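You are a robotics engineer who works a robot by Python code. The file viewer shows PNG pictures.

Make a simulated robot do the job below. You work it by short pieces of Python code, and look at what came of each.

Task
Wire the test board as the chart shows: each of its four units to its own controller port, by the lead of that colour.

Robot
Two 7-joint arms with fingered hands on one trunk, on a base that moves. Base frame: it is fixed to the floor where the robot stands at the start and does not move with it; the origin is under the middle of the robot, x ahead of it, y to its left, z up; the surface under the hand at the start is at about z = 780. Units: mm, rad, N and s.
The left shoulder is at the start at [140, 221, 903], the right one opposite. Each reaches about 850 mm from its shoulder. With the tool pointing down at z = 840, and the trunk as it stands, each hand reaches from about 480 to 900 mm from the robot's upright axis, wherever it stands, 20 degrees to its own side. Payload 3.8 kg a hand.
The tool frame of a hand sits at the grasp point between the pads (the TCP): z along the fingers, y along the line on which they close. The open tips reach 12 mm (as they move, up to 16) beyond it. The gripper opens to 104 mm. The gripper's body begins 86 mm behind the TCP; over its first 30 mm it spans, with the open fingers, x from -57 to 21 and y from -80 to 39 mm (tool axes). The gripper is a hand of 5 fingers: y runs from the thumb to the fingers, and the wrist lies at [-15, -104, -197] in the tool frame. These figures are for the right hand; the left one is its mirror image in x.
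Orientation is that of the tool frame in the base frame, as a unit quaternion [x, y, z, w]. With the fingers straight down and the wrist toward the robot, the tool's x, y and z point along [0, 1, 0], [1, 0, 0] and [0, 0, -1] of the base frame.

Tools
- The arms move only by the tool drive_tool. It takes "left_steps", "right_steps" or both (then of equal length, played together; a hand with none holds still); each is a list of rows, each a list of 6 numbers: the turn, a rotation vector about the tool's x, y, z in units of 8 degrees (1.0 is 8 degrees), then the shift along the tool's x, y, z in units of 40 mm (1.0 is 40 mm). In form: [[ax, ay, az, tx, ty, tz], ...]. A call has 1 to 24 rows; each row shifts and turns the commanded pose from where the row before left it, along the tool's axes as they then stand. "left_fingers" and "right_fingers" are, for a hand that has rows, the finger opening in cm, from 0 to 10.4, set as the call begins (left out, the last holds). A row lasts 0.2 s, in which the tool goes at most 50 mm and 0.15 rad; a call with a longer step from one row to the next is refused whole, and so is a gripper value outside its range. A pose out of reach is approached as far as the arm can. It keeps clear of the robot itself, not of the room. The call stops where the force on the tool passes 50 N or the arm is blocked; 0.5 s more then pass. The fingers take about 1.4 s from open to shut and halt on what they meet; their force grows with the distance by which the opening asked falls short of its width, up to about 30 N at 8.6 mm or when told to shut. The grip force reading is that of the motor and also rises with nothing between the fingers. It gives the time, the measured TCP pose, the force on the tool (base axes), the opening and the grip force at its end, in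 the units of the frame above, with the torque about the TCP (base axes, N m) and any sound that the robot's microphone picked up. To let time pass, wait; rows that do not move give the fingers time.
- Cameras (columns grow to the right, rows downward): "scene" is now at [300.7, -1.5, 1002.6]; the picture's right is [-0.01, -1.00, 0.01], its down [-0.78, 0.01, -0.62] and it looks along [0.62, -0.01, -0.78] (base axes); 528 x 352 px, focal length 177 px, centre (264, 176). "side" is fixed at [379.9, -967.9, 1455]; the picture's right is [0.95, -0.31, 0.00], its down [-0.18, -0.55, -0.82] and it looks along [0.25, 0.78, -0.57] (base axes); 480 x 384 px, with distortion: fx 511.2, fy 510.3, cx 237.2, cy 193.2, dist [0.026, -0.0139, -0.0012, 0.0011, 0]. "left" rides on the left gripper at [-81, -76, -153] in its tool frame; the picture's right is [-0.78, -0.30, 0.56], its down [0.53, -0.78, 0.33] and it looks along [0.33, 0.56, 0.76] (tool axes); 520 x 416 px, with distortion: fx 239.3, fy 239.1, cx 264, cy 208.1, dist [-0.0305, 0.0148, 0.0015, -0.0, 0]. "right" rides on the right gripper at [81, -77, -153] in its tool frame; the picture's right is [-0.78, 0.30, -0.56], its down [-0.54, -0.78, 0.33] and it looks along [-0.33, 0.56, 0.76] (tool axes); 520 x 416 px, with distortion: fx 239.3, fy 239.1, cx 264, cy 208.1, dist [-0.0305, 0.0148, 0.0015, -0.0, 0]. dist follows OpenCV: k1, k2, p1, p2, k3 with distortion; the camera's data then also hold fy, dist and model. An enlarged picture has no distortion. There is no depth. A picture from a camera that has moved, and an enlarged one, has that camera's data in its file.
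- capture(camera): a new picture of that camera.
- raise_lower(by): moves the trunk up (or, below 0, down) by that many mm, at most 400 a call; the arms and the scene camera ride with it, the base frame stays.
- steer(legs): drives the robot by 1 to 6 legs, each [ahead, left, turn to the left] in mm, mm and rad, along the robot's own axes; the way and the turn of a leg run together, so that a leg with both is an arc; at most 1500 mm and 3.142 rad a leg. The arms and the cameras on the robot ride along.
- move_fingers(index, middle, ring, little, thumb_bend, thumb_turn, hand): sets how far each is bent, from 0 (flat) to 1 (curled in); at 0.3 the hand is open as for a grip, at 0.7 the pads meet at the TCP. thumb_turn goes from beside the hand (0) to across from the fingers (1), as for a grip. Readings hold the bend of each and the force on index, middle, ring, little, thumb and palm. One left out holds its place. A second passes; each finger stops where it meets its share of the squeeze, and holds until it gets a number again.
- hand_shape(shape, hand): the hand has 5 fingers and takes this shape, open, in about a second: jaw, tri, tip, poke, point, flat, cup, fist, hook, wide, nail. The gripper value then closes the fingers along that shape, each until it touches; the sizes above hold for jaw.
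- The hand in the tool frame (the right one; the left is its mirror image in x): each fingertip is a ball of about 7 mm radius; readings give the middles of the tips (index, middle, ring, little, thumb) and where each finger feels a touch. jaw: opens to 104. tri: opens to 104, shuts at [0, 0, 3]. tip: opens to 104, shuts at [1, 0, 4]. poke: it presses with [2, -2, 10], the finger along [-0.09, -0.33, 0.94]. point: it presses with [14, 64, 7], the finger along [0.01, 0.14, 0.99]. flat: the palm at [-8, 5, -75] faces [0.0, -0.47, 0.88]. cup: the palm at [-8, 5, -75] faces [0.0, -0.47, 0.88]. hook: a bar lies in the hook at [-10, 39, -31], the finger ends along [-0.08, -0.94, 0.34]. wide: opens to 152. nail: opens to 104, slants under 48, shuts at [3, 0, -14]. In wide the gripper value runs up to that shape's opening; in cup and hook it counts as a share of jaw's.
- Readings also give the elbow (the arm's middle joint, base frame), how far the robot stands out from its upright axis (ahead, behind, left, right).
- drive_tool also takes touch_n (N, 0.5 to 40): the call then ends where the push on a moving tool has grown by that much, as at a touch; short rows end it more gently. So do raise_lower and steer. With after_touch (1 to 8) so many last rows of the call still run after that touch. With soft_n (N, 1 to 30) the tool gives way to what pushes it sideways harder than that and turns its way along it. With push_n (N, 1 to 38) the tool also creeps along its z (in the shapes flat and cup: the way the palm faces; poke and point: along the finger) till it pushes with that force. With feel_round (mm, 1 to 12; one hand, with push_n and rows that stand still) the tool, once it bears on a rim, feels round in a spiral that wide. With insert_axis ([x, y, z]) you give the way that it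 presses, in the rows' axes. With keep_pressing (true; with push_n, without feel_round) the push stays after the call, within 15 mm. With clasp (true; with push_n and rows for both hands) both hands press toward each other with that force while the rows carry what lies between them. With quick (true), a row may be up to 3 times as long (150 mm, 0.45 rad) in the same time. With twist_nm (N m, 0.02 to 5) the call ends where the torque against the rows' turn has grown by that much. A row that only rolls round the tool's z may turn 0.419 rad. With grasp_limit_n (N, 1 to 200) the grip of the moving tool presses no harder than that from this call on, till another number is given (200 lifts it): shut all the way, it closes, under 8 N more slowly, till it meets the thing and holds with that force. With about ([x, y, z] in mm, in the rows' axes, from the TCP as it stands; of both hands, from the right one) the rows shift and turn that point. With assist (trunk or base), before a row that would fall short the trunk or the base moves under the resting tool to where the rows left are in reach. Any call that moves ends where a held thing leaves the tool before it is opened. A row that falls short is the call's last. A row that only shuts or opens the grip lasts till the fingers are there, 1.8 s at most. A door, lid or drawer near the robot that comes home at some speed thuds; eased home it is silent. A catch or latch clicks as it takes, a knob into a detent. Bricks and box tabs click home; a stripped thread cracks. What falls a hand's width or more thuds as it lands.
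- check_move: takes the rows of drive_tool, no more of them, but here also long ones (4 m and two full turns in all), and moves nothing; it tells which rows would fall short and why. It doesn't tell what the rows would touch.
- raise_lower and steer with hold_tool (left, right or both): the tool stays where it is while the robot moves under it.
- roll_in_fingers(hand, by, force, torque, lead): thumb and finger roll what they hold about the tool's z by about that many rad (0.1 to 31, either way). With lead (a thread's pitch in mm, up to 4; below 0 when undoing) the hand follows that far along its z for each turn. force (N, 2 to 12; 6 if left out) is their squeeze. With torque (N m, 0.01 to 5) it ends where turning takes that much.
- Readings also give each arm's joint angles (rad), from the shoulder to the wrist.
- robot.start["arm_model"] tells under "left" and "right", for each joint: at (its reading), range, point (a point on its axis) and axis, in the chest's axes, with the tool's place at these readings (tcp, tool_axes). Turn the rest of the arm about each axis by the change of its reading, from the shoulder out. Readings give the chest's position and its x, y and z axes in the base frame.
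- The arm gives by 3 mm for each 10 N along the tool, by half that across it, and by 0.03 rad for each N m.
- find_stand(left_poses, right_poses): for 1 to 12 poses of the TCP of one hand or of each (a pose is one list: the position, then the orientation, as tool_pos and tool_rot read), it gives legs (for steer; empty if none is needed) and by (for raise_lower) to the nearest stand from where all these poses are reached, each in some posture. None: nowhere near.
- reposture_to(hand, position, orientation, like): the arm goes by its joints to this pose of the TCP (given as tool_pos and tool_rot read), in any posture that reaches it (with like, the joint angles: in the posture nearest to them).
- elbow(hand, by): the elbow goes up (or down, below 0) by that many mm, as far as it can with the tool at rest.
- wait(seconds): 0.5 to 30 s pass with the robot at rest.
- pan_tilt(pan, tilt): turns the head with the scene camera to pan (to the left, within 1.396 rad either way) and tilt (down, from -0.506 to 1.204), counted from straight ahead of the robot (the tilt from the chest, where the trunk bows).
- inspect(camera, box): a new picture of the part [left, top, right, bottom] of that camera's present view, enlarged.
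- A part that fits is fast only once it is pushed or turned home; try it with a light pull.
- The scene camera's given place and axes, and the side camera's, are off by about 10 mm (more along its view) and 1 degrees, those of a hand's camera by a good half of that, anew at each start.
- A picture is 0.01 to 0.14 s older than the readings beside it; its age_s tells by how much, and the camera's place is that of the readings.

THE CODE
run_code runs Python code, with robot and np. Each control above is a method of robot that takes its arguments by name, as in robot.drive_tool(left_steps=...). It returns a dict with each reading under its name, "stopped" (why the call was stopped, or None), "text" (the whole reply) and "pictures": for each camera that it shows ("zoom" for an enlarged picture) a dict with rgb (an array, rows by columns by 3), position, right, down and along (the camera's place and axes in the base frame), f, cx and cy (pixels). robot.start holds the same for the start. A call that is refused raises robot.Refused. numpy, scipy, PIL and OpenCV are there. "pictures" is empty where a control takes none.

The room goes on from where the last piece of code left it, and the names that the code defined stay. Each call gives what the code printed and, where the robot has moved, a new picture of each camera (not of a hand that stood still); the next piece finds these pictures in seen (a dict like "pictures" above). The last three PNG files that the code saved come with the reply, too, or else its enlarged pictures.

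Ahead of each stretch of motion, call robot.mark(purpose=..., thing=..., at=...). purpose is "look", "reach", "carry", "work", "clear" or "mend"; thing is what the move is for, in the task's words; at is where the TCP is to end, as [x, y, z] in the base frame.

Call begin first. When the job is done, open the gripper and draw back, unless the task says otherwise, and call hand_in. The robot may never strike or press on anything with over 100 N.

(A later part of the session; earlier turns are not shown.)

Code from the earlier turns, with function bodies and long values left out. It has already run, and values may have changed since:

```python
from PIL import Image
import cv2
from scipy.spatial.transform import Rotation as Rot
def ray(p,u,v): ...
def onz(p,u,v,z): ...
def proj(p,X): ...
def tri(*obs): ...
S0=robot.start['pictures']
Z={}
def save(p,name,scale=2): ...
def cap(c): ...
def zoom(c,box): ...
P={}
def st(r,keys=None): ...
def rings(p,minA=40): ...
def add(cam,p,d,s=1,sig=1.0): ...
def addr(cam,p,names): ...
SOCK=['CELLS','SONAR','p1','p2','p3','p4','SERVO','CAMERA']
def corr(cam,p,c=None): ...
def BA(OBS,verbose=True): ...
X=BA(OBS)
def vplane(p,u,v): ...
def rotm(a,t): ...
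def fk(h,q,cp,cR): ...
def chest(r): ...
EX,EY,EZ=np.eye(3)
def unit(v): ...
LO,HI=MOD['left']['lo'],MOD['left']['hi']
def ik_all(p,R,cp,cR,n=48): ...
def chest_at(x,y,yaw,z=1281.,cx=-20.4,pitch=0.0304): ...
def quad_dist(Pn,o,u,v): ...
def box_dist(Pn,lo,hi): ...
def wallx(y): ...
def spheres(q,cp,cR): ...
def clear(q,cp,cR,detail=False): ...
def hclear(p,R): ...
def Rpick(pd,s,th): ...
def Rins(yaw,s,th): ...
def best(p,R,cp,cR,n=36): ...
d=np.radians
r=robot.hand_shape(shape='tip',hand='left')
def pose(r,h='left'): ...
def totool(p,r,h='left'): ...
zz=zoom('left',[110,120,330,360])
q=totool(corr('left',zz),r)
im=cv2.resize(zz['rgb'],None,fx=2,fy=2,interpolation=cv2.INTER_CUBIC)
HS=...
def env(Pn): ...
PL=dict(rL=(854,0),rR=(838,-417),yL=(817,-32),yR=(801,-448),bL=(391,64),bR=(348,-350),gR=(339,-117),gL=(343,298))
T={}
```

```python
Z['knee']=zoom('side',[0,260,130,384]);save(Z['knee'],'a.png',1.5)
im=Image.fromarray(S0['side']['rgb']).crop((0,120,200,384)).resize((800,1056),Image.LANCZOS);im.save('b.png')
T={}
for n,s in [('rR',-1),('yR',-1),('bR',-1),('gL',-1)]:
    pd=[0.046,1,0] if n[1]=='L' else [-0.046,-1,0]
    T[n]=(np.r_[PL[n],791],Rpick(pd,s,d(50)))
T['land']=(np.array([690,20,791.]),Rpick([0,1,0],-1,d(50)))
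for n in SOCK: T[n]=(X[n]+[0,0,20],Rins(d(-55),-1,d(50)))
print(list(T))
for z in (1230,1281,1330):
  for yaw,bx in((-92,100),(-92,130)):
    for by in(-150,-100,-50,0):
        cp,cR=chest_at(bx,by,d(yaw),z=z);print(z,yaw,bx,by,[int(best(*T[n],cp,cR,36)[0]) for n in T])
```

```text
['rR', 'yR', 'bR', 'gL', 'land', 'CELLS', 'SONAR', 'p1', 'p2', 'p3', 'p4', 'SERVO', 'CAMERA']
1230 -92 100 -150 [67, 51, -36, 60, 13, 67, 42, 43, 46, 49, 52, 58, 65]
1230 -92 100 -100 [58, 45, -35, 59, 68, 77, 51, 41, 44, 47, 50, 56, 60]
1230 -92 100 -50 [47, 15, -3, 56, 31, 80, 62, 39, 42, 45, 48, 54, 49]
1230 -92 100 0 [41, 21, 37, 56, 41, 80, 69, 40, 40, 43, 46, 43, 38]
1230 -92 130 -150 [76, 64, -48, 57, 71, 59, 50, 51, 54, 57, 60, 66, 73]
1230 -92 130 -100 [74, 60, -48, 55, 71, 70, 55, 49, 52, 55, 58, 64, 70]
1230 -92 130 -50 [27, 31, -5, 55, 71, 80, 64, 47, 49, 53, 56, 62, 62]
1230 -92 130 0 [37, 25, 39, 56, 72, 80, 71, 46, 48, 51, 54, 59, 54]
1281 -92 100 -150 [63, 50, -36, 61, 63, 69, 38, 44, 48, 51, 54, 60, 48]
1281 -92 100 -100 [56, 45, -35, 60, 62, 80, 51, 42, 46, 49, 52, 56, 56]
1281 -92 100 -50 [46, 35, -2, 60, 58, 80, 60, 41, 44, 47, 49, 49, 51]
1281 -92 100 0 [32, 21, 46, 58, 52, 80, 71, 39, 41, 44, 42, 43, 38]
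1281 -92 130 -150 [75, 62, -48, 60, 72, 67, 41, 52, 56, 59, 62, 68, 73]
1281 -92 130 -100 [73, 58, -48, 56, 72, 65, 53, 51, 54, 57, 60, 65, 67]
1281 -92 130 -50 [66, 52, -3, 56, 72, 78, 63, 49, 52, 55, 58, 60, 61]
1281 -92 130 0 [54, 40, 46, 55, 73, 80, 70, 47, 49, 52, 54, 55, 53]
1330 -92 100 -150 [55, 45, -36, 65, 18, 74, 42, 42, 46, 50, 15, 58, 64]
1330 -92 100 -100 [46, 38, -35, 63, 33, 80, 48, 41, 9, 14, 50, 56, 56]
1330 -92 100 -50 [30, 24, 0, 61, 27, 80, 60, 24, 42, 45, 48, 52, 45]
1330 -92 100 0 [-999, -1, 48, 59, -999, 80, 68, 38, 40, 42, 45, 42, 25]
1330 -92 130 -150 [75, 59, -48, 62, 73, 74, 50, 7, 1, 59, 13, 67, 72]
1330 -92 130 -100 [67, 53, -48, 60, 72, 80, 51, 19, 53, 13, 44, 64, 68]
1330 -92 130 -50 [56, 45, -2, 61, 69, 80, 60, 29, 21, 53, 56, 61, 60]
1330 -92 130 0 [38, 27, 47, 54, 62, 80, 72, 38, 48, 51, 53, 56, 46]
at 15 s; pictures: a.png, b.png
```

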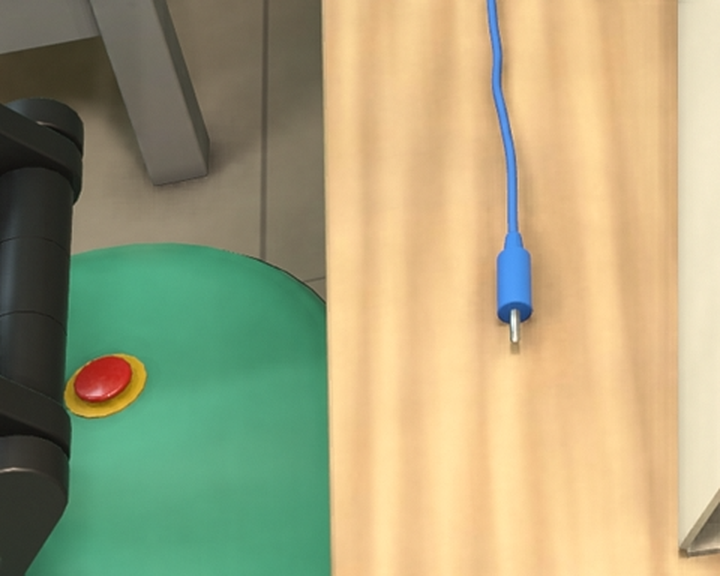

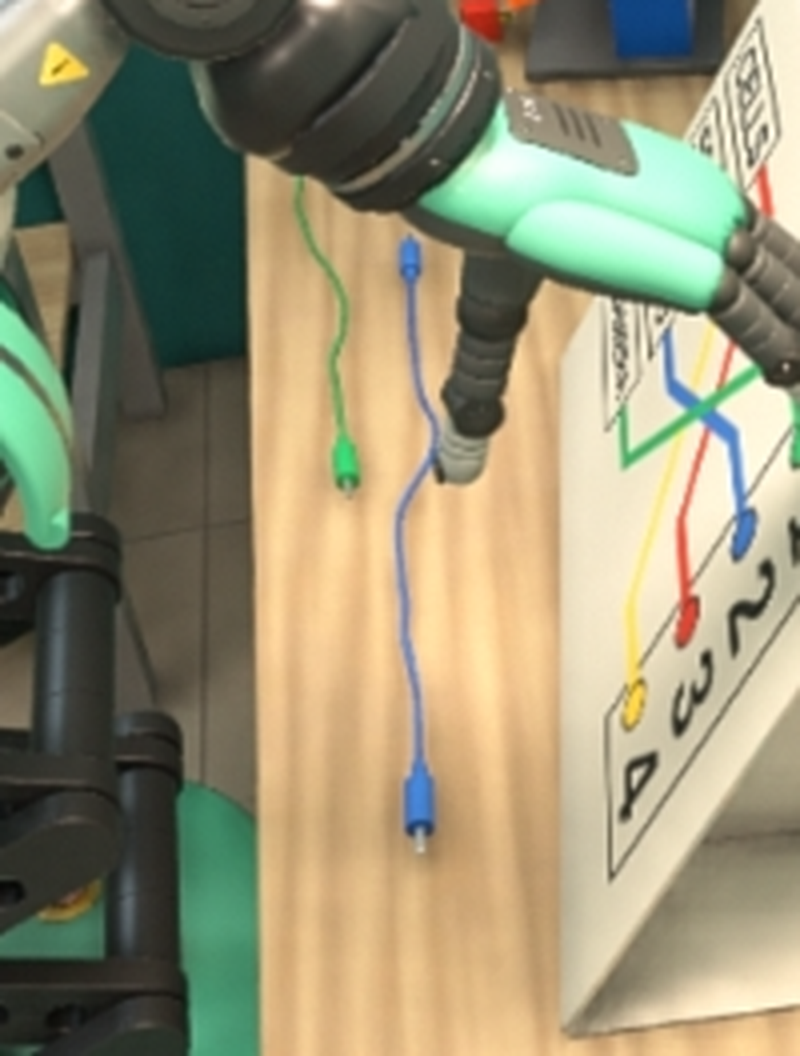

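```python
robot.mark(purpose='look',thing='free room for turning the robot',at=[598,48,1419])
r=robot.pan_tilt(pan=-1.39,tilt=0.3)
P['back']=cap('scene');save(P['back'],'a.png')
q=corr('scene',P['back'])
for uv in[(264,176),(520,100),(520,176),(520,250)]: print(uv,onz(q,*uv,0))
```

```text
(264, 176) [  844.39 -4849.       0.  ]
(520, 100) [12468.72 13125.63     0.  ]
(520, 176) [-6937.24 -6703.74     0.  ]
(520, 250) [-2805.92 -2482.27     0.  ]
at 18 s; pictures: scene, side, a.png
```

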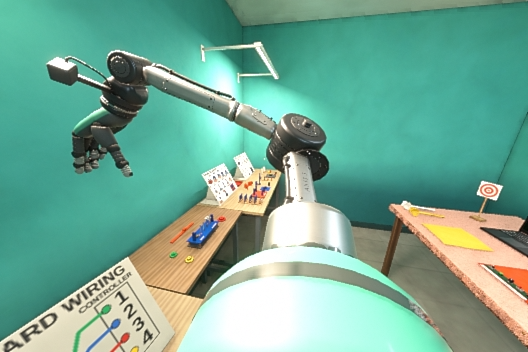

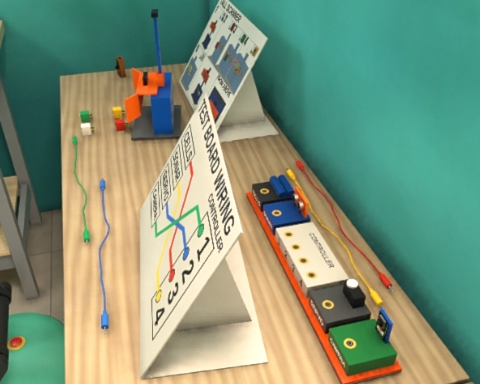

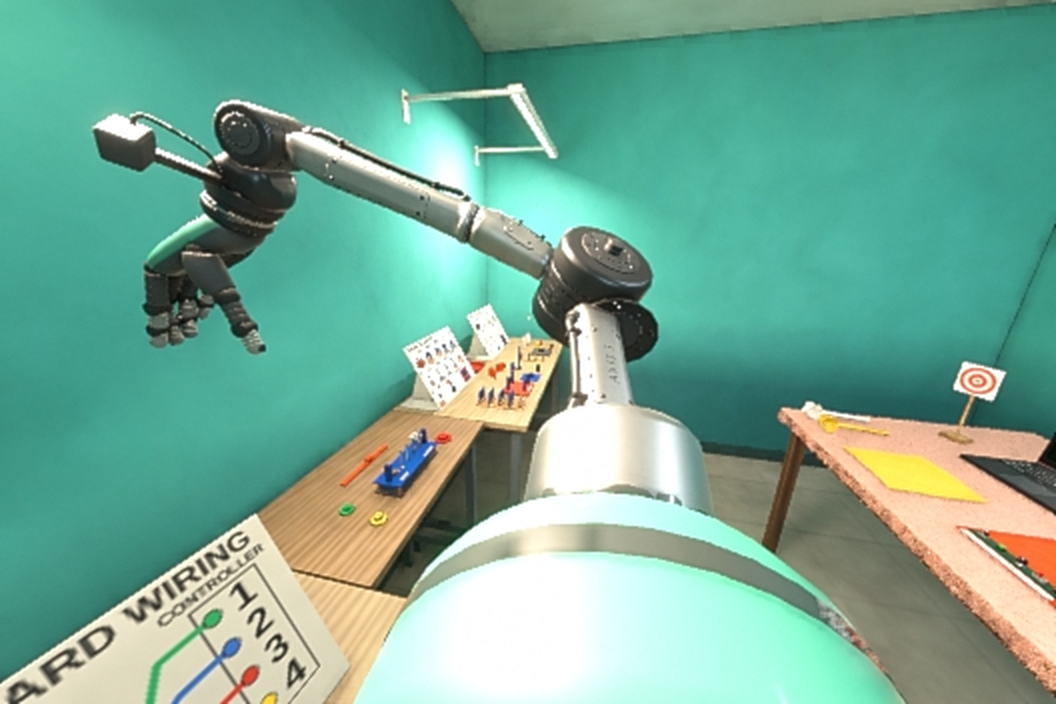

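```python
for uv in[(780,410),(900,545),(1056,690),(980,362)]: print(uv,onz(q,uv[0]/2,uv[1]/2,760))
Z['rhand']=zoom('scene',[35,40,235,190]);save(Z['rhand'],'a.png')
rr=dict(right_tool_pos=[449.7,-424.2,1352.4],right_tool_rot=[0.706,0.708,0.001,0.002])
qq=totool(corr('scene',Z['rhand']),rr,'right')
im=cv2.resize(Z['rhand']['rgb'],None,fx=2,fy=2,interpolation=cv2.INTER_CUBIC)
cam=np.array([81,-77,-153.]);al=np.array([-.33,.56,.76])
for c,rad in [(cam,3),(cam-al*20,25)]+[(h[:3]*[-1,1,1],h[3]) for h in HS[:3]]+[(np.array([0.5,-59.5,2.5]),7),(np.array([6.1,58,3.5]),7)]:
    u=proj(qq,c)*2+.5;cv2.circle(im,(int(u[0]),int(u[1])),int(rad*qq['f']/((c-qq['position'])@qq['along'])*2),(255,0,0),1)
Image.fromarray(im).save('a.png');print(qq['position'])
```

```text
(780, 410) [ -853.73 -1765.82   760.  ]
(900, 545) [-769.81 -977.23  760.  ]
(1056, 690) [-782.54 -673.07  760.  ]
(980, 362) [-2580.91 -2872.61   760.  ]
[ 307.9  -410.01 -113.84]
at 20 s; pictures: a.png
```

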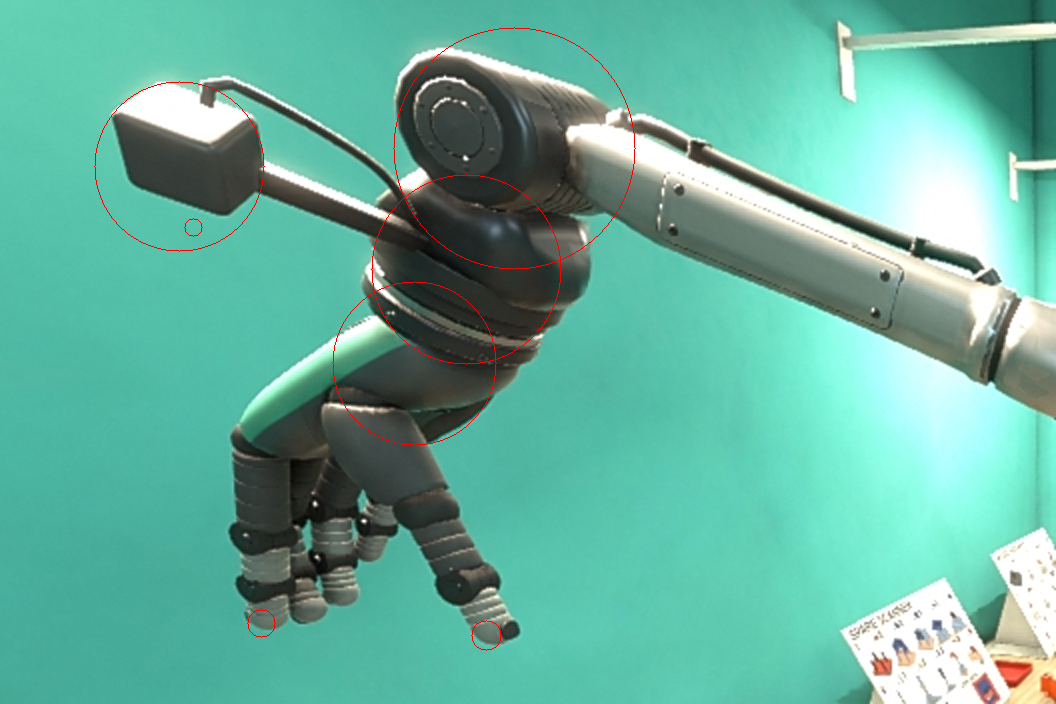

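```python
HS[1]=[15,-71,-153,46];HS[6]=[-87.6,-88,-168,26];HS[2]=[15,-35,-118,32]
def spheres(q,cp,cR):
    p,R,pts,_=fk('left',q,cp,cR);S,E,W=pts[1],pts[3],pts[5];F=pts[4]
    A=[np.r_[S+(E-S)*t,r] for t,r in((0,70),(.3,60),(.55,40),(.8,50),(1,70))]+[np.r_[F+(W-F)*t,33] for t in(-.15,0,.2,.4,.6,.8)]
    H=np.c_[HS[:,:3]@R.T+p,HS[:,3]]
    return np.array(A),H
robot.mark(purpose='reach',thing='yellow lead',at=[801,-448,791])
r=robot.steer(legs=[[135,-15,-1.616]])
st(r,['stopped','robot x','chest','stands','left_tool','left_joint','time'])
LAST=r
```

```text
stopped None
time_s 25.4
left_tool_pos [99.7, -696.0, 1418.9]
left_tool_rot [1.0, -0.02, -0.001, -0.001]
left_joint angles [1.934, -0.019, -0.731, 0.705, 0.707, -1.801, 0.48]
robot x, y, heading [74.3, -95.1, -1.612]
stands out [663.0, 379.0, 330.0, 546.0]
chest position [75.9, -75.3, 1282.2]
chest axes [[-0.041, -0.9987, -0.0298], [0.9992, -0.041, 0.0002], [-0.0014, -0.0297, 0.9996]]
at 26 s; pictures: scene, right, left, side
```

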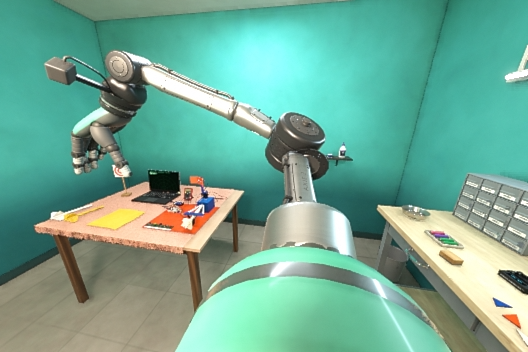

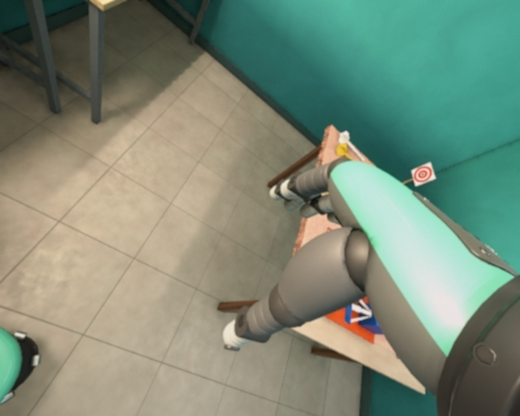

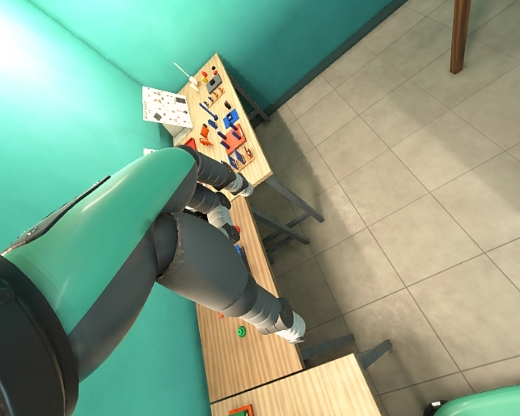

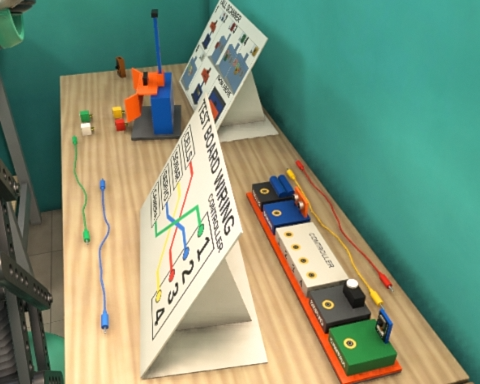

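```python
r=robot.steer(legs=[[0,40,0]])
st(r,['stopped','robot x','chest','stands','left_tool','left_joint','time']);LAST=r
r2=robot.pan_tilt(pan=1.2,tilt=0.75)
cp,cR=chest(r2)
def sols(p,R,n=36,thr=15):
    o=[]
    for q in ik_all(np.array(p,float),R,cp,cR,n):
        c=clear(q,cp,cR)
        if c>thr: o.append((c,q))
    return o
for n in ['yR','rR','land','p4','SONAR','CELLS','CAMERA']:
    print(n)
    for c,q in sols(*T[n],24): print('  ',int(c),q,fk('left',q,cp,cR)[2][3].round())
```

```text
stopped None
time_s 29.3
left_tool_pos [142.9, -698.3, 1418.0]
left_tool_rot [1.0, -0.02, -0.003, -0.003]
left_joint angles [1.932, -0.017, -0.731, 0.707, 0.707, -1.801, 0.48]
robot x, y, heading [117.7, -100.1, -1.606]
stands out [664.0, 379.0, 359.0, 544.0]
chest position [118.4, -77.6, 1281.2]
chest axes [[-0.0402, -0.9987, -0.0304], [0.9992, -0.0402, -0.0019], [0.0007, -0.0305, 0.9995]]
yR
   32 [-0.58  1.15 -0.06  1.27 -0.28 -0.4   2.95] [ 604.  -92. 1163.]
   49 [-0.48  1.31 -0.36  1.27 -0.37 -0.44 -2.99] [ 616. -120. 1191.]
   49 [-0.48  1.31 -0.36  1.27  2.77  0.44  0.15] [ 616. -120. 1191.]
   60 [ 0.09  1.43 -1.12  1.27 -0.42 -0.5  -2.7 ] [ 621. -155. 1214.]
   60 [ 0.09  1.43 -1.12  1.27  2.72  0.5   0.44] [ 621. -155. 1214.]
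   64 [ 1.17  1.4  -2.41  1.27 -0.43 -0.56 -2.43] [ 618. -193. 1230.]
   64 [ 1.17  1.4  -2.41  1.27  2.71  0.56  0.71] [ 618. -193. 1230.]
rR
   20 [-0.62  1.02  0.15  1.15 -0.2  -0.23  2.67] [ 590.  -70. 1143.]
   44 [-0.64  1.17 -0.05  1.15  2.67  0.28  0.04] [ 606.  -89. 1170.]
   63 [-0.54  1.32 -0.35  1.15 -0.6  -0.35 -2.73] [ 617. -116. 1194.]
   63 [-0.54  1.32 -0.35  1.15  2.54  0.35  0.41] [ 617. -116. 1194.]
   73 [-0.03  1.43 -1.07  1.15 -0.64 -0.43 -2.44] [ 621. -148. 1213.]
   73 [-0.03  1.43 -1.07  1.15  2.5   0.43  0.7 ] [ 621. -148. 1213.]
   78 [ 1.02  1.41 -2.33  1.15 -0.63 -0.51 -2.2 ] [ 619. -184. 1225.]
   78 [ 1.02  1.41 -2.33  1.15  2.51  0.51  0.94] [ 619. -184. 1225.]
land
   25 [-0.69  0.65  0.76  0.98  0.92 -1.97 -2.39] [ 534.   -5. 1100.]
   25 [-0.69  0.65  0.76  0.98 -2.22  1.97  0.75] [ 534.   -5. 1100.]
   25 [ 2.45  2.49 -2.39  0.98  0.92 -1.97 -2.39] [ 534.   -5. 1100.]
   25 [ 2.45  2.49 -2.39  0.98 -2.22  1.97  0.75] [ 534.   -5. 1100.]
   33 [-0.8   0.75  0.6   0.98  1.17 -1.87 -2.33] [ 553.   -3. 1124.]
   33 [-0.8   0.75  0.6   0.98 -1.97  1.87  0.81] [ 553.   -3. 1124.]
   33 [ 2.34  2.39 -2.54  0.98  1.17 -1.87 -2.33] [ 553.   -3. 1124.]
   33 [ 2.34  2.39 -2.54  0.98 -1.97  1.87  0.81] [ 553.   -3. 1124.]
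   42 [-0.89  0.86  0.44  0.98  1.42 -1.76 -2.29] [ 572.   -9. 1149.]
   42 [-0.89  0.86  0.44  0.98 -1.72  1.76  0.85] [ 572.   -9. 1149.]
   53 [-0.97  0.99  0.27  0.98  1.65 -1.65 -2.29] [ 589.  -23. 1171.]
   53 [-0.97  0.99  0.27  0.98 -1.49  1.65  0.85] [ 589.  -23. 1171.]
   64 [-1.01  1.11  0.08  0.98  1.89 -1.53 -2.31] [ 603.  -43. 1190.]
   64 [-1.01  1.11  0.08  0.98 -1.26  1.53  0.83] [ 603.  -43. 1190.]
   72 [-1.    1.24 -0.16  0.98  2.13 -1.43 -2.36] [ 614.  -69. 1204.]
   72 [-1.    1.24 -0.16  0.98 -1.02  1.43  0.78] [ 614.  -69. 1204.]
   80 [-0.82  1.37 -0.55  0.98  2.37 -1.33 -2.44] [ 621.  -99. 1212.]
   80 [-0.82  1.37 -0.55  0.98 -0.77  1.33  0.7 ] [ 621.  -99. 1212.]
   85 [-0.15  1.44 -1.45  0.98  2.63 -1.27 -2.53] [ 622. -130. 1213.]
   85 [-0.15  1.44 -1.45  0.98 -0.51  1.27  0.61] [ 622. -130. 1213.]
   84 [ 0.65  1.39 -2.47  0.98 -0.24  1.22  0.49] [ 619. -161. 1208.]
p4
   63 [ 1.29  1.81 -2.4   1.56 -2.15 -0.67  2.4 ] [ 627.  -86. 1273.]
   63 [ 1.29  1.81 -2.4   1.56  0.99  0.67 -0.74] [ 627.  -86. 1273.]
   67 [ 0.32  1.71 -1.62  1.56 -1.87 -0.83  2.29] [ 630. -134. 1291.]
   67 [ 0.32  1.71 -1.62  1.56  1.27  0.83 -0.85] [ 630. -134. 1291.]
   68 [ 2.43  1.35  2.37  1.56 -1.65 -1.    2.25] [ 624. -184. 1298.]
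   68 [ 2.43  1.35  2.37  1.56  1.49  1.   -0.89] [ 624. -184. 1298.]
   68 [-0.71  1.79 -0.77  1.56 -1.65 -1.    2.25] [ 624. -184. 1298.]
   68 [-0.71  1.79 -0.77  1.56  1.49  1.   -0.89] [ 624. -184. 1298.]
   66 [-1.12  1.95 -0.56  1.56 -1.46 -1.17  2.25] [ 609. -233. 1295.]
   66 [-1.12  1.95 -0.56  1.56  1.69  1.17 -0.89] [ 609. -233. 1295.]
   35 [ 1.47  0.7   2.5   1.56 -0.89 -1.64  2.45] [ 530. -341. 1228.]
   35 [ 1.47  0.7   2.5   1.56  2.25  1.64 -0.69] [ 530. -341. 1228.]
   15 [ 1.32  0.55  2.42  1.56 -0.68 -1.77  2.57] [ 497. -356. 1191.]
   15 [ 1.32  0.55  2.42  1.56  2.47  1.77 -0.57] [ 497. -356. 1191.]
SONAR
   69 [-1.01  0.28  0.97  1.51  2.2  -1.06 -2.88] [ 449.   97. 1126.]
   69 [-1.01  0.28  0.97  1.51 -0.94  1.06  0.26] [ 449.   97. 1126.]
   74 [ 1.68  2.47 -2.52  1.51  0.01  0.83 -0.29] [ 541.   80. 1238.]
   61 [ 0.01  1.68 -1.87  1.51 -1.75 -1.38  2.16] [ 630. -130. 1282.]
   60 [ 0.01  1.68 -1.87  1.51  1.4   1.38 -0.98] [ 630. -130. 1282.]
   56 [ 1.76  1.39  2.47  1.51 -1.54 -1.55  2.15] [ 625. -175. 1262.]
   55 [ 1.76  1.39  2.47  1.51  1.6   1.55 -1.  ] [ 625. -175. 1262.]
   34 [-0.48  0.07  1.43  1.51  1.55 -1.54 -2.73] [ 391.   10. 1025.]
   34 [-0.48  0.07  1.43  1.51 -1.59  1.54  0.42] [ 391.   10. 1025.]
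   53 [-0.67  0.11  1.27  1.51  1.75 -1.37 -2.74] [ 404.   48. 1054.]
   53 [-0.67  0.11  1.27  1.51 -1.39  1.37  0.4 ] [ 404.   48. 1054.]
   63 [-0.84  0.18  1.11  1.51  1.97 -1.21 -2.79] [ 423.   78. 1088.]
   63 [-0.84  0.18  1.11  1.51 -1.18  1.21  0.35] [ 423.   78. 1088.]
CELLS
   115 [-1.14  0.28  0.95  1.37 -0.73  1.17  0.05] [ 450.  115. 1158.]
   54 [-0.31  0.11  1.81  1.37  1.3  -1.89 -2.88] [ 401.  -28. 1011.]
   54 [-0.31  0.11  1.81  1.37 -1.84  1.89  0.26] [ 401.  -28. 1011.]
   64 [-0.48  0.08  1.63  1.37  1.51 -1.74 -2.86] [ 396.   14. 1028.]
   64 [-0.48  0.08  1.63  1.37 -1.63  1.74  0.28] [ 396.   14. 1028.]
   66 [-0.66  0.09  1.45  1.37  1.72 -1.58 -2.86] [ 399.   51. 1054.]
   66 [-0.66  0.09  1.45  1.37 -1.42  1.58  0.28] [ 399.   51. 1054.]
   79 [-0.83  0.12  1.28  1.37  1.94 -1.43 -2.9 ] [ 409.   81. 1085.]
   79 [-0.83  0.12  1.28  1.37 -1.21  1.43  0.24] [ 409.   81. 1085.]
   96 [-0.99  0.19  1.11  1.37  2.16 -1.29 -2.98] [ 427.  103. 1121.]
   96 [-0.99  0.19  1.11  1.37 -0.98  1.29  0.16] [ 427.  103. 1121.]
CAMERA
   15 [-0.46  1.03  0.16  1.32  2.43 -0.4  -2.59] [ 591.  -94. 1136.]
   15 [-0.46  1.03  0.16  1.32 -0.71  0.4   0.55] [ 591.  -94. 1136.]
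   49 [-0.48  1.2  -0.02  1.32 -0.14  0.34  0.17] [ 609. -111. 1172.]
   66 [-0.38  1.37 -0.31  1.32 -2.66 -0.37  2.88] [ 620. -137. 1206.]
   66 [-0.38  1.37 -0.31  1.32  0.48  0.37 -0.27] [ 620. -137. 1206.]
   73 [ 0.56  1.49 -1.45  1.32 -2.19 -0.47  2.59] [ 623. -169. 1235.]
   73 [ 0.56  1.49 -1.45  1.32  0.95  0.47 -0.55] [ 623. -169. 1235.]
   19 [ 1.44  0.44  2.43  1.32 -0.67 -1.42  2.75] [ 468. -381. 1215.]
   19 [ 1.44  0.44  2.43  1.32  2.48  1.42 -0.39] [ 468. -381. 1215.]
at 33 s; pictures: scene, right, left, side
```

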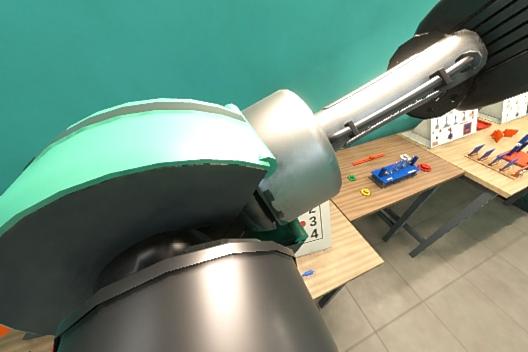

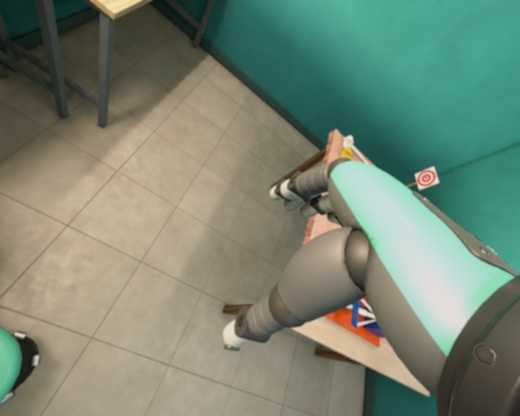

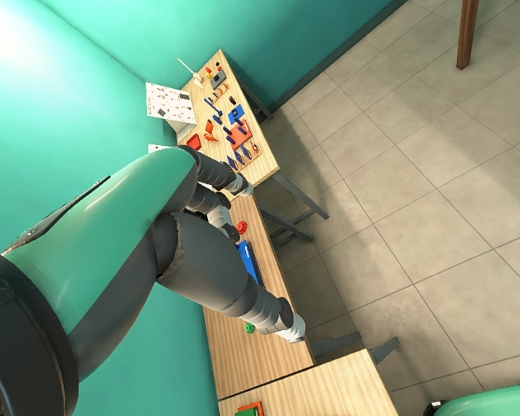

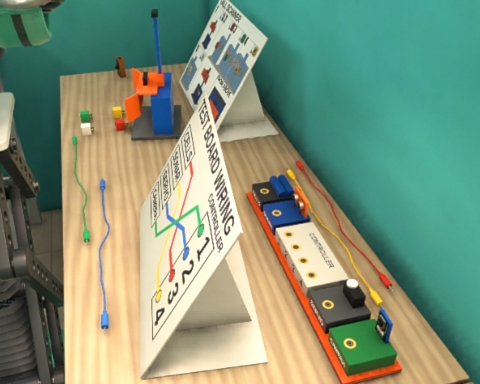

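```python
TH=d(48);TABLE=781.2
def jac(q):
    p,R,pts,axs=fk('left',q,cp,cR)
    return p,R,np.r_[np.cross(axs,p-pts).T/300,axs.T]
def track(q,poses,sub=4):
    q=np.array(q,float);out=[]
    for pt,Rt in poses:
        for _ in range(sub*3):
            p,R,J=jac(q);e=np.r_[(pt-p)/300,Rot.from_matrix(Rt@R.T).as_rotvec()]
            n=np.linalg.norm(e)
            if n<1e-4:break
            if n>0.05:e*=0.05/n
            q=np.clip(q+J.T@np.linalg.solve(J@J.T+1e-4*np.eye(6),e),LO,HI)
        out.append(q.copy())
    return out
def seg(a,b,step=40,ang=0.12,n=None):
    rv=Rot.from_matrix(a[1].T@b[1]).as_rotvec()
    if n is None: n=int(np.ceil(max(np.linalg.norm(b[0]-a[0])/step,np.linalg.norm(rv)/ang,1)))
    return [(a[0]+(b[0]-a[0])*t,a[1]@Rot.from_rotvec(rv*t).as_matrix()) for t in np.arange(1,n+1)/n]
def show(q,poses,every=1):
    qs=track(q,poses)
    for i,(qq,(p,R)) in enumerate(zip(qs,poses)):
        if i%every and i!=len(qs)-1: continue
        c=clear(qq,cp,cR,True);k=min(c,key=c.get);h=hclear(p,R);kh=min(h,key=h.get);f=fk('left',qq,cp,cR)
        print(i,p.round(),qq,'el',f[2][3].round(),k,int(c[k]),'hand',kh,h[kh],'err',round(np.linalg.norm(f[0]-p),1))
    return qs
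pdY=unit([-0.04,-1,0]);RY=Rpick(pdY,-1,TH);pY=np.array([801,-446,792.])
hover=(np.array([780,-440,1120.]),RY)
qg=min([q for c,q in sols(pY,RY,72) if q[5]>0],key=lambda q:abs(fk('left',q,cp,cR)[2][3][1]+150))
qs=show(qg,seg((pY,RY),hover))
qh=qs[-1];q0=np.array(LAST['left_joint angles'])
for t in np.linspace(0,1,11):
    qq=q0+(qh-q0)*t;f=fk('left',qq,cp,cR);c=clear(qq,cp,cR,True);h=hclear(f[0],f[1]);print(round(t,1),f[0].round(),f[2][3].round(),int(min(c.values())),min(h.values()))
```

```text
0 [ 799. -445.  828.] [ 0.03  1.56 -1.1   1.41  2.72  0.55  0.52] el [ 627. -152. 1251.] chart 68 hand parts 19 err 0.0
1 [ 796. -445.  865.] [ 0.02  1.69 -1.11  1.54  2.78  0.57  0.53] el [ 629. -152. 1288.] chart 75 hand wall 39 err 0.0
2 [ 794. -444.  901.] [ 0.03  1.82 -1.12  1.65  2.82  0.56  0.54] el [ 625. -151. 1325.] chart 79 hand wall 42 err 0.0
3 [ 792. -443.  938.] [ 0.04  1.94 -1.13  1.74  2.86  0.55  0.56] el [ 618. -150. 1360.] chart 91 hand wall 44 err 0.0
4 [ 789. -443.  974.] [ 0.02  2.06 -1.12  1.82  2.86  0.52  0.6 ] el [ 605. -151. 1394.] chart 110 hand wall 46 err 1.5
5 [ 787. -442. 1011.] [-0.    2.19 -1.1   1.89  2.86  0.49  0.68] el [ 588. -155. 1428.] chart 134 hand wall 49 err 1.2
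6 [ 785. -441. 1047.] [ 0.    2.32 -1.1   1.94  2.86  0.44  0.74] el [ 568. -154. 1457.] chart 162 hand wall 51 err 0.4
7 [ 782. -441. 1084.] [ 0.03  2.42 -1.11  1.98  2.86  0.37  0.78] el [ 547. -148. 1482.] wall 185 hand wall 53 err 0.1
8 [ 780. -440. 1120.] [ 0.07  2.53 -1.11  2.01  2.86  0.29  0.81] el [ 526. -139. 1503.] wall 190 hand wall 56 err 0.0
0.0 [ 141. -698. 1418.] [ 301. -394. 1395.] 83 571
0.1 [ 207. -756. 1352.] [ 374. -411. 1342.] 122 500
0.2 [ 280. -784. 1280.] [ 444. -399. 1289.] 159 410
0.3 [ 355. -783. 1210.] [ 509. -362. 1247.] 131 309
0.4 [ 428. -757. 1149.] [ 563. -305. 1225.] 103 218
0.5 [ 497. -714. 1103.] [ 602. -241. 1230.] 109 147
0.6 [ 562. -661. 1073.] [ 624. -180. 1261.] 141 114
0.7 [ 623. -605. 1059.] [ 628. -134. 1314.] 165 107
0.8 [ 681. -548. 1062.] [ 612. -110. 1380.] 162 115
0.9 [ 735. -492. 1082.] [ 577. -112. 1447.] 170 81
1.0 [ 780. -440. 1120.] [ 526. -139. 1503.] 190 56
at 33 s; pictures: none, as the robot has not moved
```

```python
def jpath(q0,q1,n=11):
    for t in np.linspace(0,1,n):
        qq=q0+(q1-q0)*t;f=fk('left',qq,cp,cR);c=clear(qq,cp,cR,True);h=hclear(f[0],f[1]);print(round(t,1),f[0].round(),f[2][3].round(),min(c,key=c.get),int(min(c.values())),min(h,key=h.get),min(h.values()))
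for name,Rx in dict(same=RY,yawp=rotm(EZ,d(12))@RY,yawm=rotm(EZ,d(-12))@RY,leanR=rotm(EY,d(-8))@RY,leanW=rotm(EY,d(8))@RY,th60=Rpick(pdY,-1,d(58))).items():
    qs=track(qg,seg((pY,RY),(np.array([795,-450,930.]),Rx)));print(name,qs[-1],track(qg,seg((pY,RY),(pY,Rx)))[-1])
hover=(np.array([795,-450,930.]),rotm(EZ,d(-12))@RY)
qh=show(qg,seg((pY,RY),hover))[-1]
jpath(q0,qh)
```

```text
same [ 0.03  1.9  -1.1   1.7   2.86  0.54  0.53] [ 0.04  1.43 -1.1   1.27  2.65  0.52  0.53]
yawp [ 0.04  1.86 -1.04  1.76  2.86  0.72  0.31] [ 0.09  1.41 -1.09  1.33  2.86  0.68  0.3 ]
yawm [ 0.06  1.89 -1.18  1.6   2.34  0.43  0.9 ] [-0.01  1.41 -1.07  1.15  2.09  0.42  0.95]
leanR [ 0.03  1.86 -1.1   1.73  2.86  0.71  0.41] [ 0.05  1.39 -1.11  1.28  2.66  0.68  0.42]
leanW [ 0.06  1.92 -1.13  1.65  2.81  0.36  0.67] [ 0.03  1.45 -1.08  1.23  2.57  0.35  0.7 ]
th60 [-0.12  1.95 -0.94  1.71  2.86  0.49  0.18] [ 0.15  1.47 -1.14  1.31  2.86  0.48  0.04]
0 [ 800. -447.  826.] [ 0.02  1.55 -1.1   1.38  2.61  0.51  0.6 ] el [ 627. -151. 1248.] chart 72 hand parts 20 err 0.0
1 [ 798. -448.  861.] [ 0.01  1.67 -1.12  1.47  2.55  0.5   0.68] el [ 629. -151. 1283.] chart 85 hand wall 35 err 0.0
2 [ 796. -449.  896.] [ 0.02  1.79 -1.14  1.55  2.46  0.47  0.78] el [ 627. -151. 1316.] chart 99 hand wall 33 err 0.0
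3 [ 795. -450.  930.] [ 0.06  1.89 -1.18  1.6   2.34  0.43  0.9 ] el [ 622. -147. 1345.] chart 114 hand wall 32 err 0.0
0.0 [ 141. -698. 1418.] [ 301. -394. 1395.] self 83 chart 571
0.1 [ 185. -760. 1342.] [ 355. -413. 1342.] self 114 chart 510
0.2 [ 236. -798. 1258.] [ 409. -411. 1287.] self 143 chart 426
0.3 [ 293. -812. 1172.] [ 461. -389. 1239.] chart 138 chart 327
0.4 [ 356. -801. 1090.] [ 508. -352. 1203.] chart 89 chart 221
0.5 [ 424. -770. 1018.] [ 550. -304. 1184.] chart 63 chart 122
0.6 [ 495. -722.  959.] [ 585. -252. 1186.] chart 44 chart 45
0.7 [ 570. -662.  918.] [ 610. -205. 1207.] chart 53 chart 41
0.8 [ 647. -593.  897.] [ 625. -168. 1244.] chart 76 parts 35
0.9 [ 724. -520.  901.] [ 629. -148. 1293.] chart 96 parts 43
1.0 [ 795. -450.  930.] [ 622. -147. 1345.] chart 114 wall 32
at 33 s; pictures: none, as the robot has not moved
```

```python
hover=(np.array([770,-490,1010.]),rotm(EZ,d(-14))@RY)
qh=show(qg,seg((pY,RY),(np.array([797,-450,900.]),rotm(EZ,d(-5))@RY))+seg((np.array([797,-450,900.]),rotm(EZ,d(-5))@RY),hover))[-1]
jpath(q0,qh)
```

```text
0 [ 800. -447.  828.] [ 0.03  1.56 -1.1   1.39  2.67  0.53  0.56] el [ 627. -152. 1249.] chart 71 hand parts 19 err 0.0
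1 [ 798. -449.  864.] [ 0.02  1.68 -1.11  1.5   2.66  0.52  0.6 ] el [ 629. -152. 1286.] chart 81 hand wall 36 err 0.0
2 [ 797. -450.  900.] [ 0.03  1.8  -1.13  1.59  2.64  0.5   0.65] el [ 626. -151. 1320.] chart 92 hand wall 37 err 0.0
3 [ 790. -460.  928.] [ 0.05  1.88 -1.12  1.64  2.63  0.46  0.66] el [ 622. -150. 1343.] chart 100 hand wall 41 err 0.0
4 [ 784. -470.  955.] [ 0.07  1.95 -1.11  1.69  2.62  0.42  0.66] el [ 617. -148. 1363.] chart 113 hand wall 45 err 0.0
5 [ 777. -480.  982.] [ 0.09  2.02 -1.1   1.73  2.6   0.37  0.67] el [ 611. -145. 1382.] chart 129 hand wall 49 err 0.0
6 [ 770. -490. 1010.] [ 0.12  2.08 -1.08  1.76  2.58  0.31  0.68] el [ 604. -140. 1399.] chart 147 hand wall 52 err 0.0
0.0 [ 141. -698. 1418.] [ 301. -394. 1395.] self 83 chart 571
0.1 [ 190. -755. 1350.] [ 361. -412. 1344.] self 116 chart 510
0.2 [ 246. -789. 1276.] [ 420. -408. 1291.] self 148 chart 427
0.3 [ 307. -799. 1203.] [ 476. -383. 1246.] chart 139 chart 332
0.4 [ 372. -788. 1135.] [ 526. -341. 1214.] chart 96 chart 235
0.5 [ 438. -758. 1077.] [ 568. -289. 1202.] chart 80 chart 150
0.6 [ 506. -716. 1032.] [ 601. -235. 1212.] chart 90 chart 90
0.7 [ 574. -665. 1002.] [ 621. -187. 1241.] chart 101 chart 69
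0.8 [ 642. -608.  987.] [ 629. -152. 1287.] chart 114 chart 90
0.9 [ 709. -549.  989.] [ 623. -136. 1342.] chart 129 wall 93
1.0 [ 770. -490. 1010.] [ 604. -140. 1399.] chart 147 wall 52
at 33 s; pictures: none, as the robot has not moved
```

```python
def quat(R): return [float(x) for x in Rot.from_matrix(R).as_quat()]
def rep(r,full=False):
    global LAST,cp,cR
    LAST=dict(LAST);LAST.update({k:v for k,v in r.items() if k!='pictures'})
    if 'chest position' in r: cp,cR=chest(r)
    p,R=pose(LAST);q=np.array(LAST['left_joint angles']);c=clear(q,cp,cR,True);k=min(c,key=c.get);h=hclear(p,R);kh=min(h,key=h.get)
    print('t',r.get('time_s'),'stop',r['stopped'],'| p',p,'F',LAST['left_ft_force'],'w',LAST['left_gripper_width'],'g',LAST['left_finger_force'],'ff',LAST['left_finger forces'])
    print('   q',q,'el',LAST['left_elbow'],k,int(c[k]),'hand',kh,h[kh],'chest',cp)
    extra={k:v for k,v in r.items() if not k.startswith(('left_','right_')) and k not in('pictures','text','stopped','time_s','robot x, y, heading','stands out','chest position','chest axes','trunk travel left (down, up)','head pan, tilt')}
    if extra: print('   ',extra)
    if full: print(r['text'])
robot.mark(purpose='reach',thing='yellow lead, right plug',at=[801,-446,791])
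try:
    r=robot.reposture_to(hand='left',position=[float(x) for x in hover[0]],orientation=quat(hover[1]),like=[float(x) for x in qh]);rep(r,True)
except robot.Refused as e: print('refused',e)
```

```text
t 38.1 stop None | p [ 770.8 -490.6 1009.8] F [-0.2, 0.1, 0.4] w 97.6 g 0.1 ff [0.0, 0.1, 0.0, 0.0, 0.0, 0.1]
   q [ 0.12  2.07 -1.08  1.75  2.56  0.31  0.7 ] el [604.6, -138.4, 1398.7] chart 147 hand wall 51 chest [ 115.   -77.6 1283.1]
time_s: 38.1
left_tool_pos: [770.8, -490.6, 1009.8]
left_tool_rot: [0.749, 0.558, -0.287, 0.215]
left_ft_force: [-0.2, 0.1, 0.4]
left_torque: [0.01, 0.02, -0.04]
left_gripper_width: 97.6
left_finger_force: 0.1
left_shape: tip
left_bend: [0.31, 0.93, 0.95, 0.96, 0.3, 0.97]
left_finger forces: [0.0, 0.1, 0.0, 0.0, 0.0, 0.1]
left_fingertips: [[-0.1, 57.6, 2.2], [8.9, -3.8, -46.9], [25.6, -7.4, -55.0], [36.5, -7.5, -62.4], [0.4, -59.3, 2.3]]
left_joint angles: [0.124, 2.072, -1.084, 1.749, 2.559, 0.309, 0.703]
left_elbow: [604.6, -138.4, 1398.7]
right_tool_pos: [-327.2, -529.2, 1353.1]
right_tool_rot: [1.0, -0.02, 0.0, -0.002]
right_ft_force: [-0.2, -0.4, -0.3]
right_torque: [-0.01, 0.01, 0.01]
right_gripper_width: 103.6
right_finger_force: 0.1
right_shape: jaw
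right_bend: [0.3, 0.3, 0.3, 0.3, 0.3, 0.97]
right_finger forces: [0.0, 0.1, 0.0, 0.0, 0.0, 0.0]
right_fingertips: [[6.1, 58.1, 3.5], [-11.0, 59.2, 3.4], [-28.0, 58.3, 0.4], [-43.2, 56.6, -18.5], [0.5, -59.5, 2.5]]
right_joint angles: [0.051, 2.039, 0.389, 1.595, 1.955, -1.295, 0.201]
right_elbow: [-365.4, -123.9, 1423.8]
trunk travel left (down, up): [-352.0, 104.0]
robot x, y, heading: [116.9, -97.2, -1.61]
stands out: [525.0, 379.0, 735.0, 546.0]
chest position: [115.0, -77.6, 1283.1]
chest axes: [[-0.0405, -0.9987, -0.0299], [0.9992, -0.0405, -0.0001], [-0.0011, -0.0299, 0.9996]]
head pan, tilt: [1.201, 0.75]
at 38 s; pictures: scene, left, side
```

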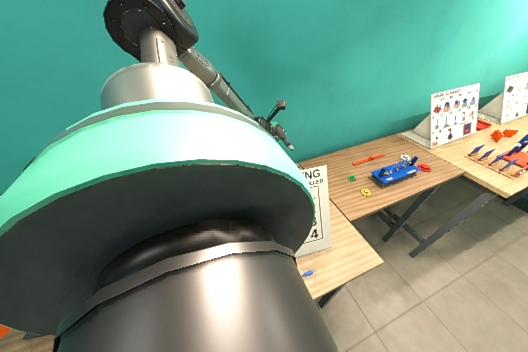

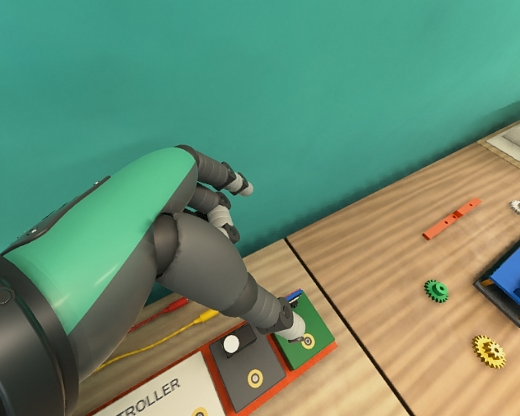

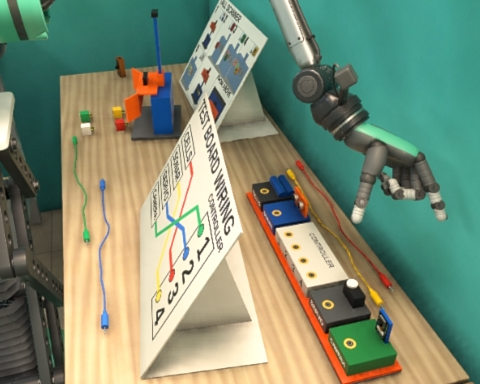

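```python
def rows_from(start,poses):
    p,R=start;rows=[]
    for pt,Rt in poses:
        rv=Rot.from_matrix(R.T@Rt).as_rotvec();t=R.T@(pt-p)
        rows.append([float(x) for x in np.r_[np.degrees(rv)/8,t/40]]);p,R=pt,Rt
    return rows
def cur(): return pose(LAST)
def go(poses,fingers=None,**kw):
    rows=rows_from(cur(),poses)
    if fingers is not None: kw['left_fingers']=fingers
    r=robot.drive_tool(left_steps=rows,**kw);rep(r);return r
def overlay(cam,p,pts,name,scale=2,rad=None):
    q=corr(cam,p);im=cv2.resize(p['rgb'],None,fx=scale,fy=scale,interpolation=cv2.INTER_CUBIC)
    for n,x in pts.items():
        u=(proj(q,x)+.5)*scale-.5
        if np.all(np.abs(u)<5000):
            c=(int(round(u[0])),int(round(u[1])));cv2.drawMarker(im,c,(255,0,255),cv2.MARKER_CROSS,10,1);cv2.putText(im,n,(c[0]+6,c[1]-6),0,0.4,(255,0,255),1)
            if rad and n in rad: cv2.circle(im,c,int(rad[n]*scale*q['f']/((x-q['position'])@q['along'])),(255,0,255),1)
    Image.fromarray(im).save(name)
def zoomat(cam,Xp,half):
    full=cap(cam);u=proj(corr(cam,full),Xp);H,W=full['rgb'].shape[:2];hw=half;hh=half*H/W
    u[0]=np.clip(u[0],hw,W-hw);u[1]=np.clip(u[1],hh,H-hh)
    return zoom(cam,[u[0]-hw,u[1]-hh,u[0]+hw,u[1]+hh])
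def tips():
    p,R=cur();return {n:p+R@np.array(t) for n,t in zip(['idx','mid','ring','lit','thumb'],LAST['left_fingertips'])}
Z['h1']=zoom('left',[160,270,350,416]);overlay('left',Z['h1'],X,'a.png');print(rings(Z['h1']))
Z['s1']=zoom('side',[330,120,470,232]);overlay('side',Z['s1'],tips(),'b.png',rad={k:7 for k in tips()})
```

```text
[(261.2, 303.7, 37.8, 48.3)]
at 42 s; pictures: a.png, b.png
```

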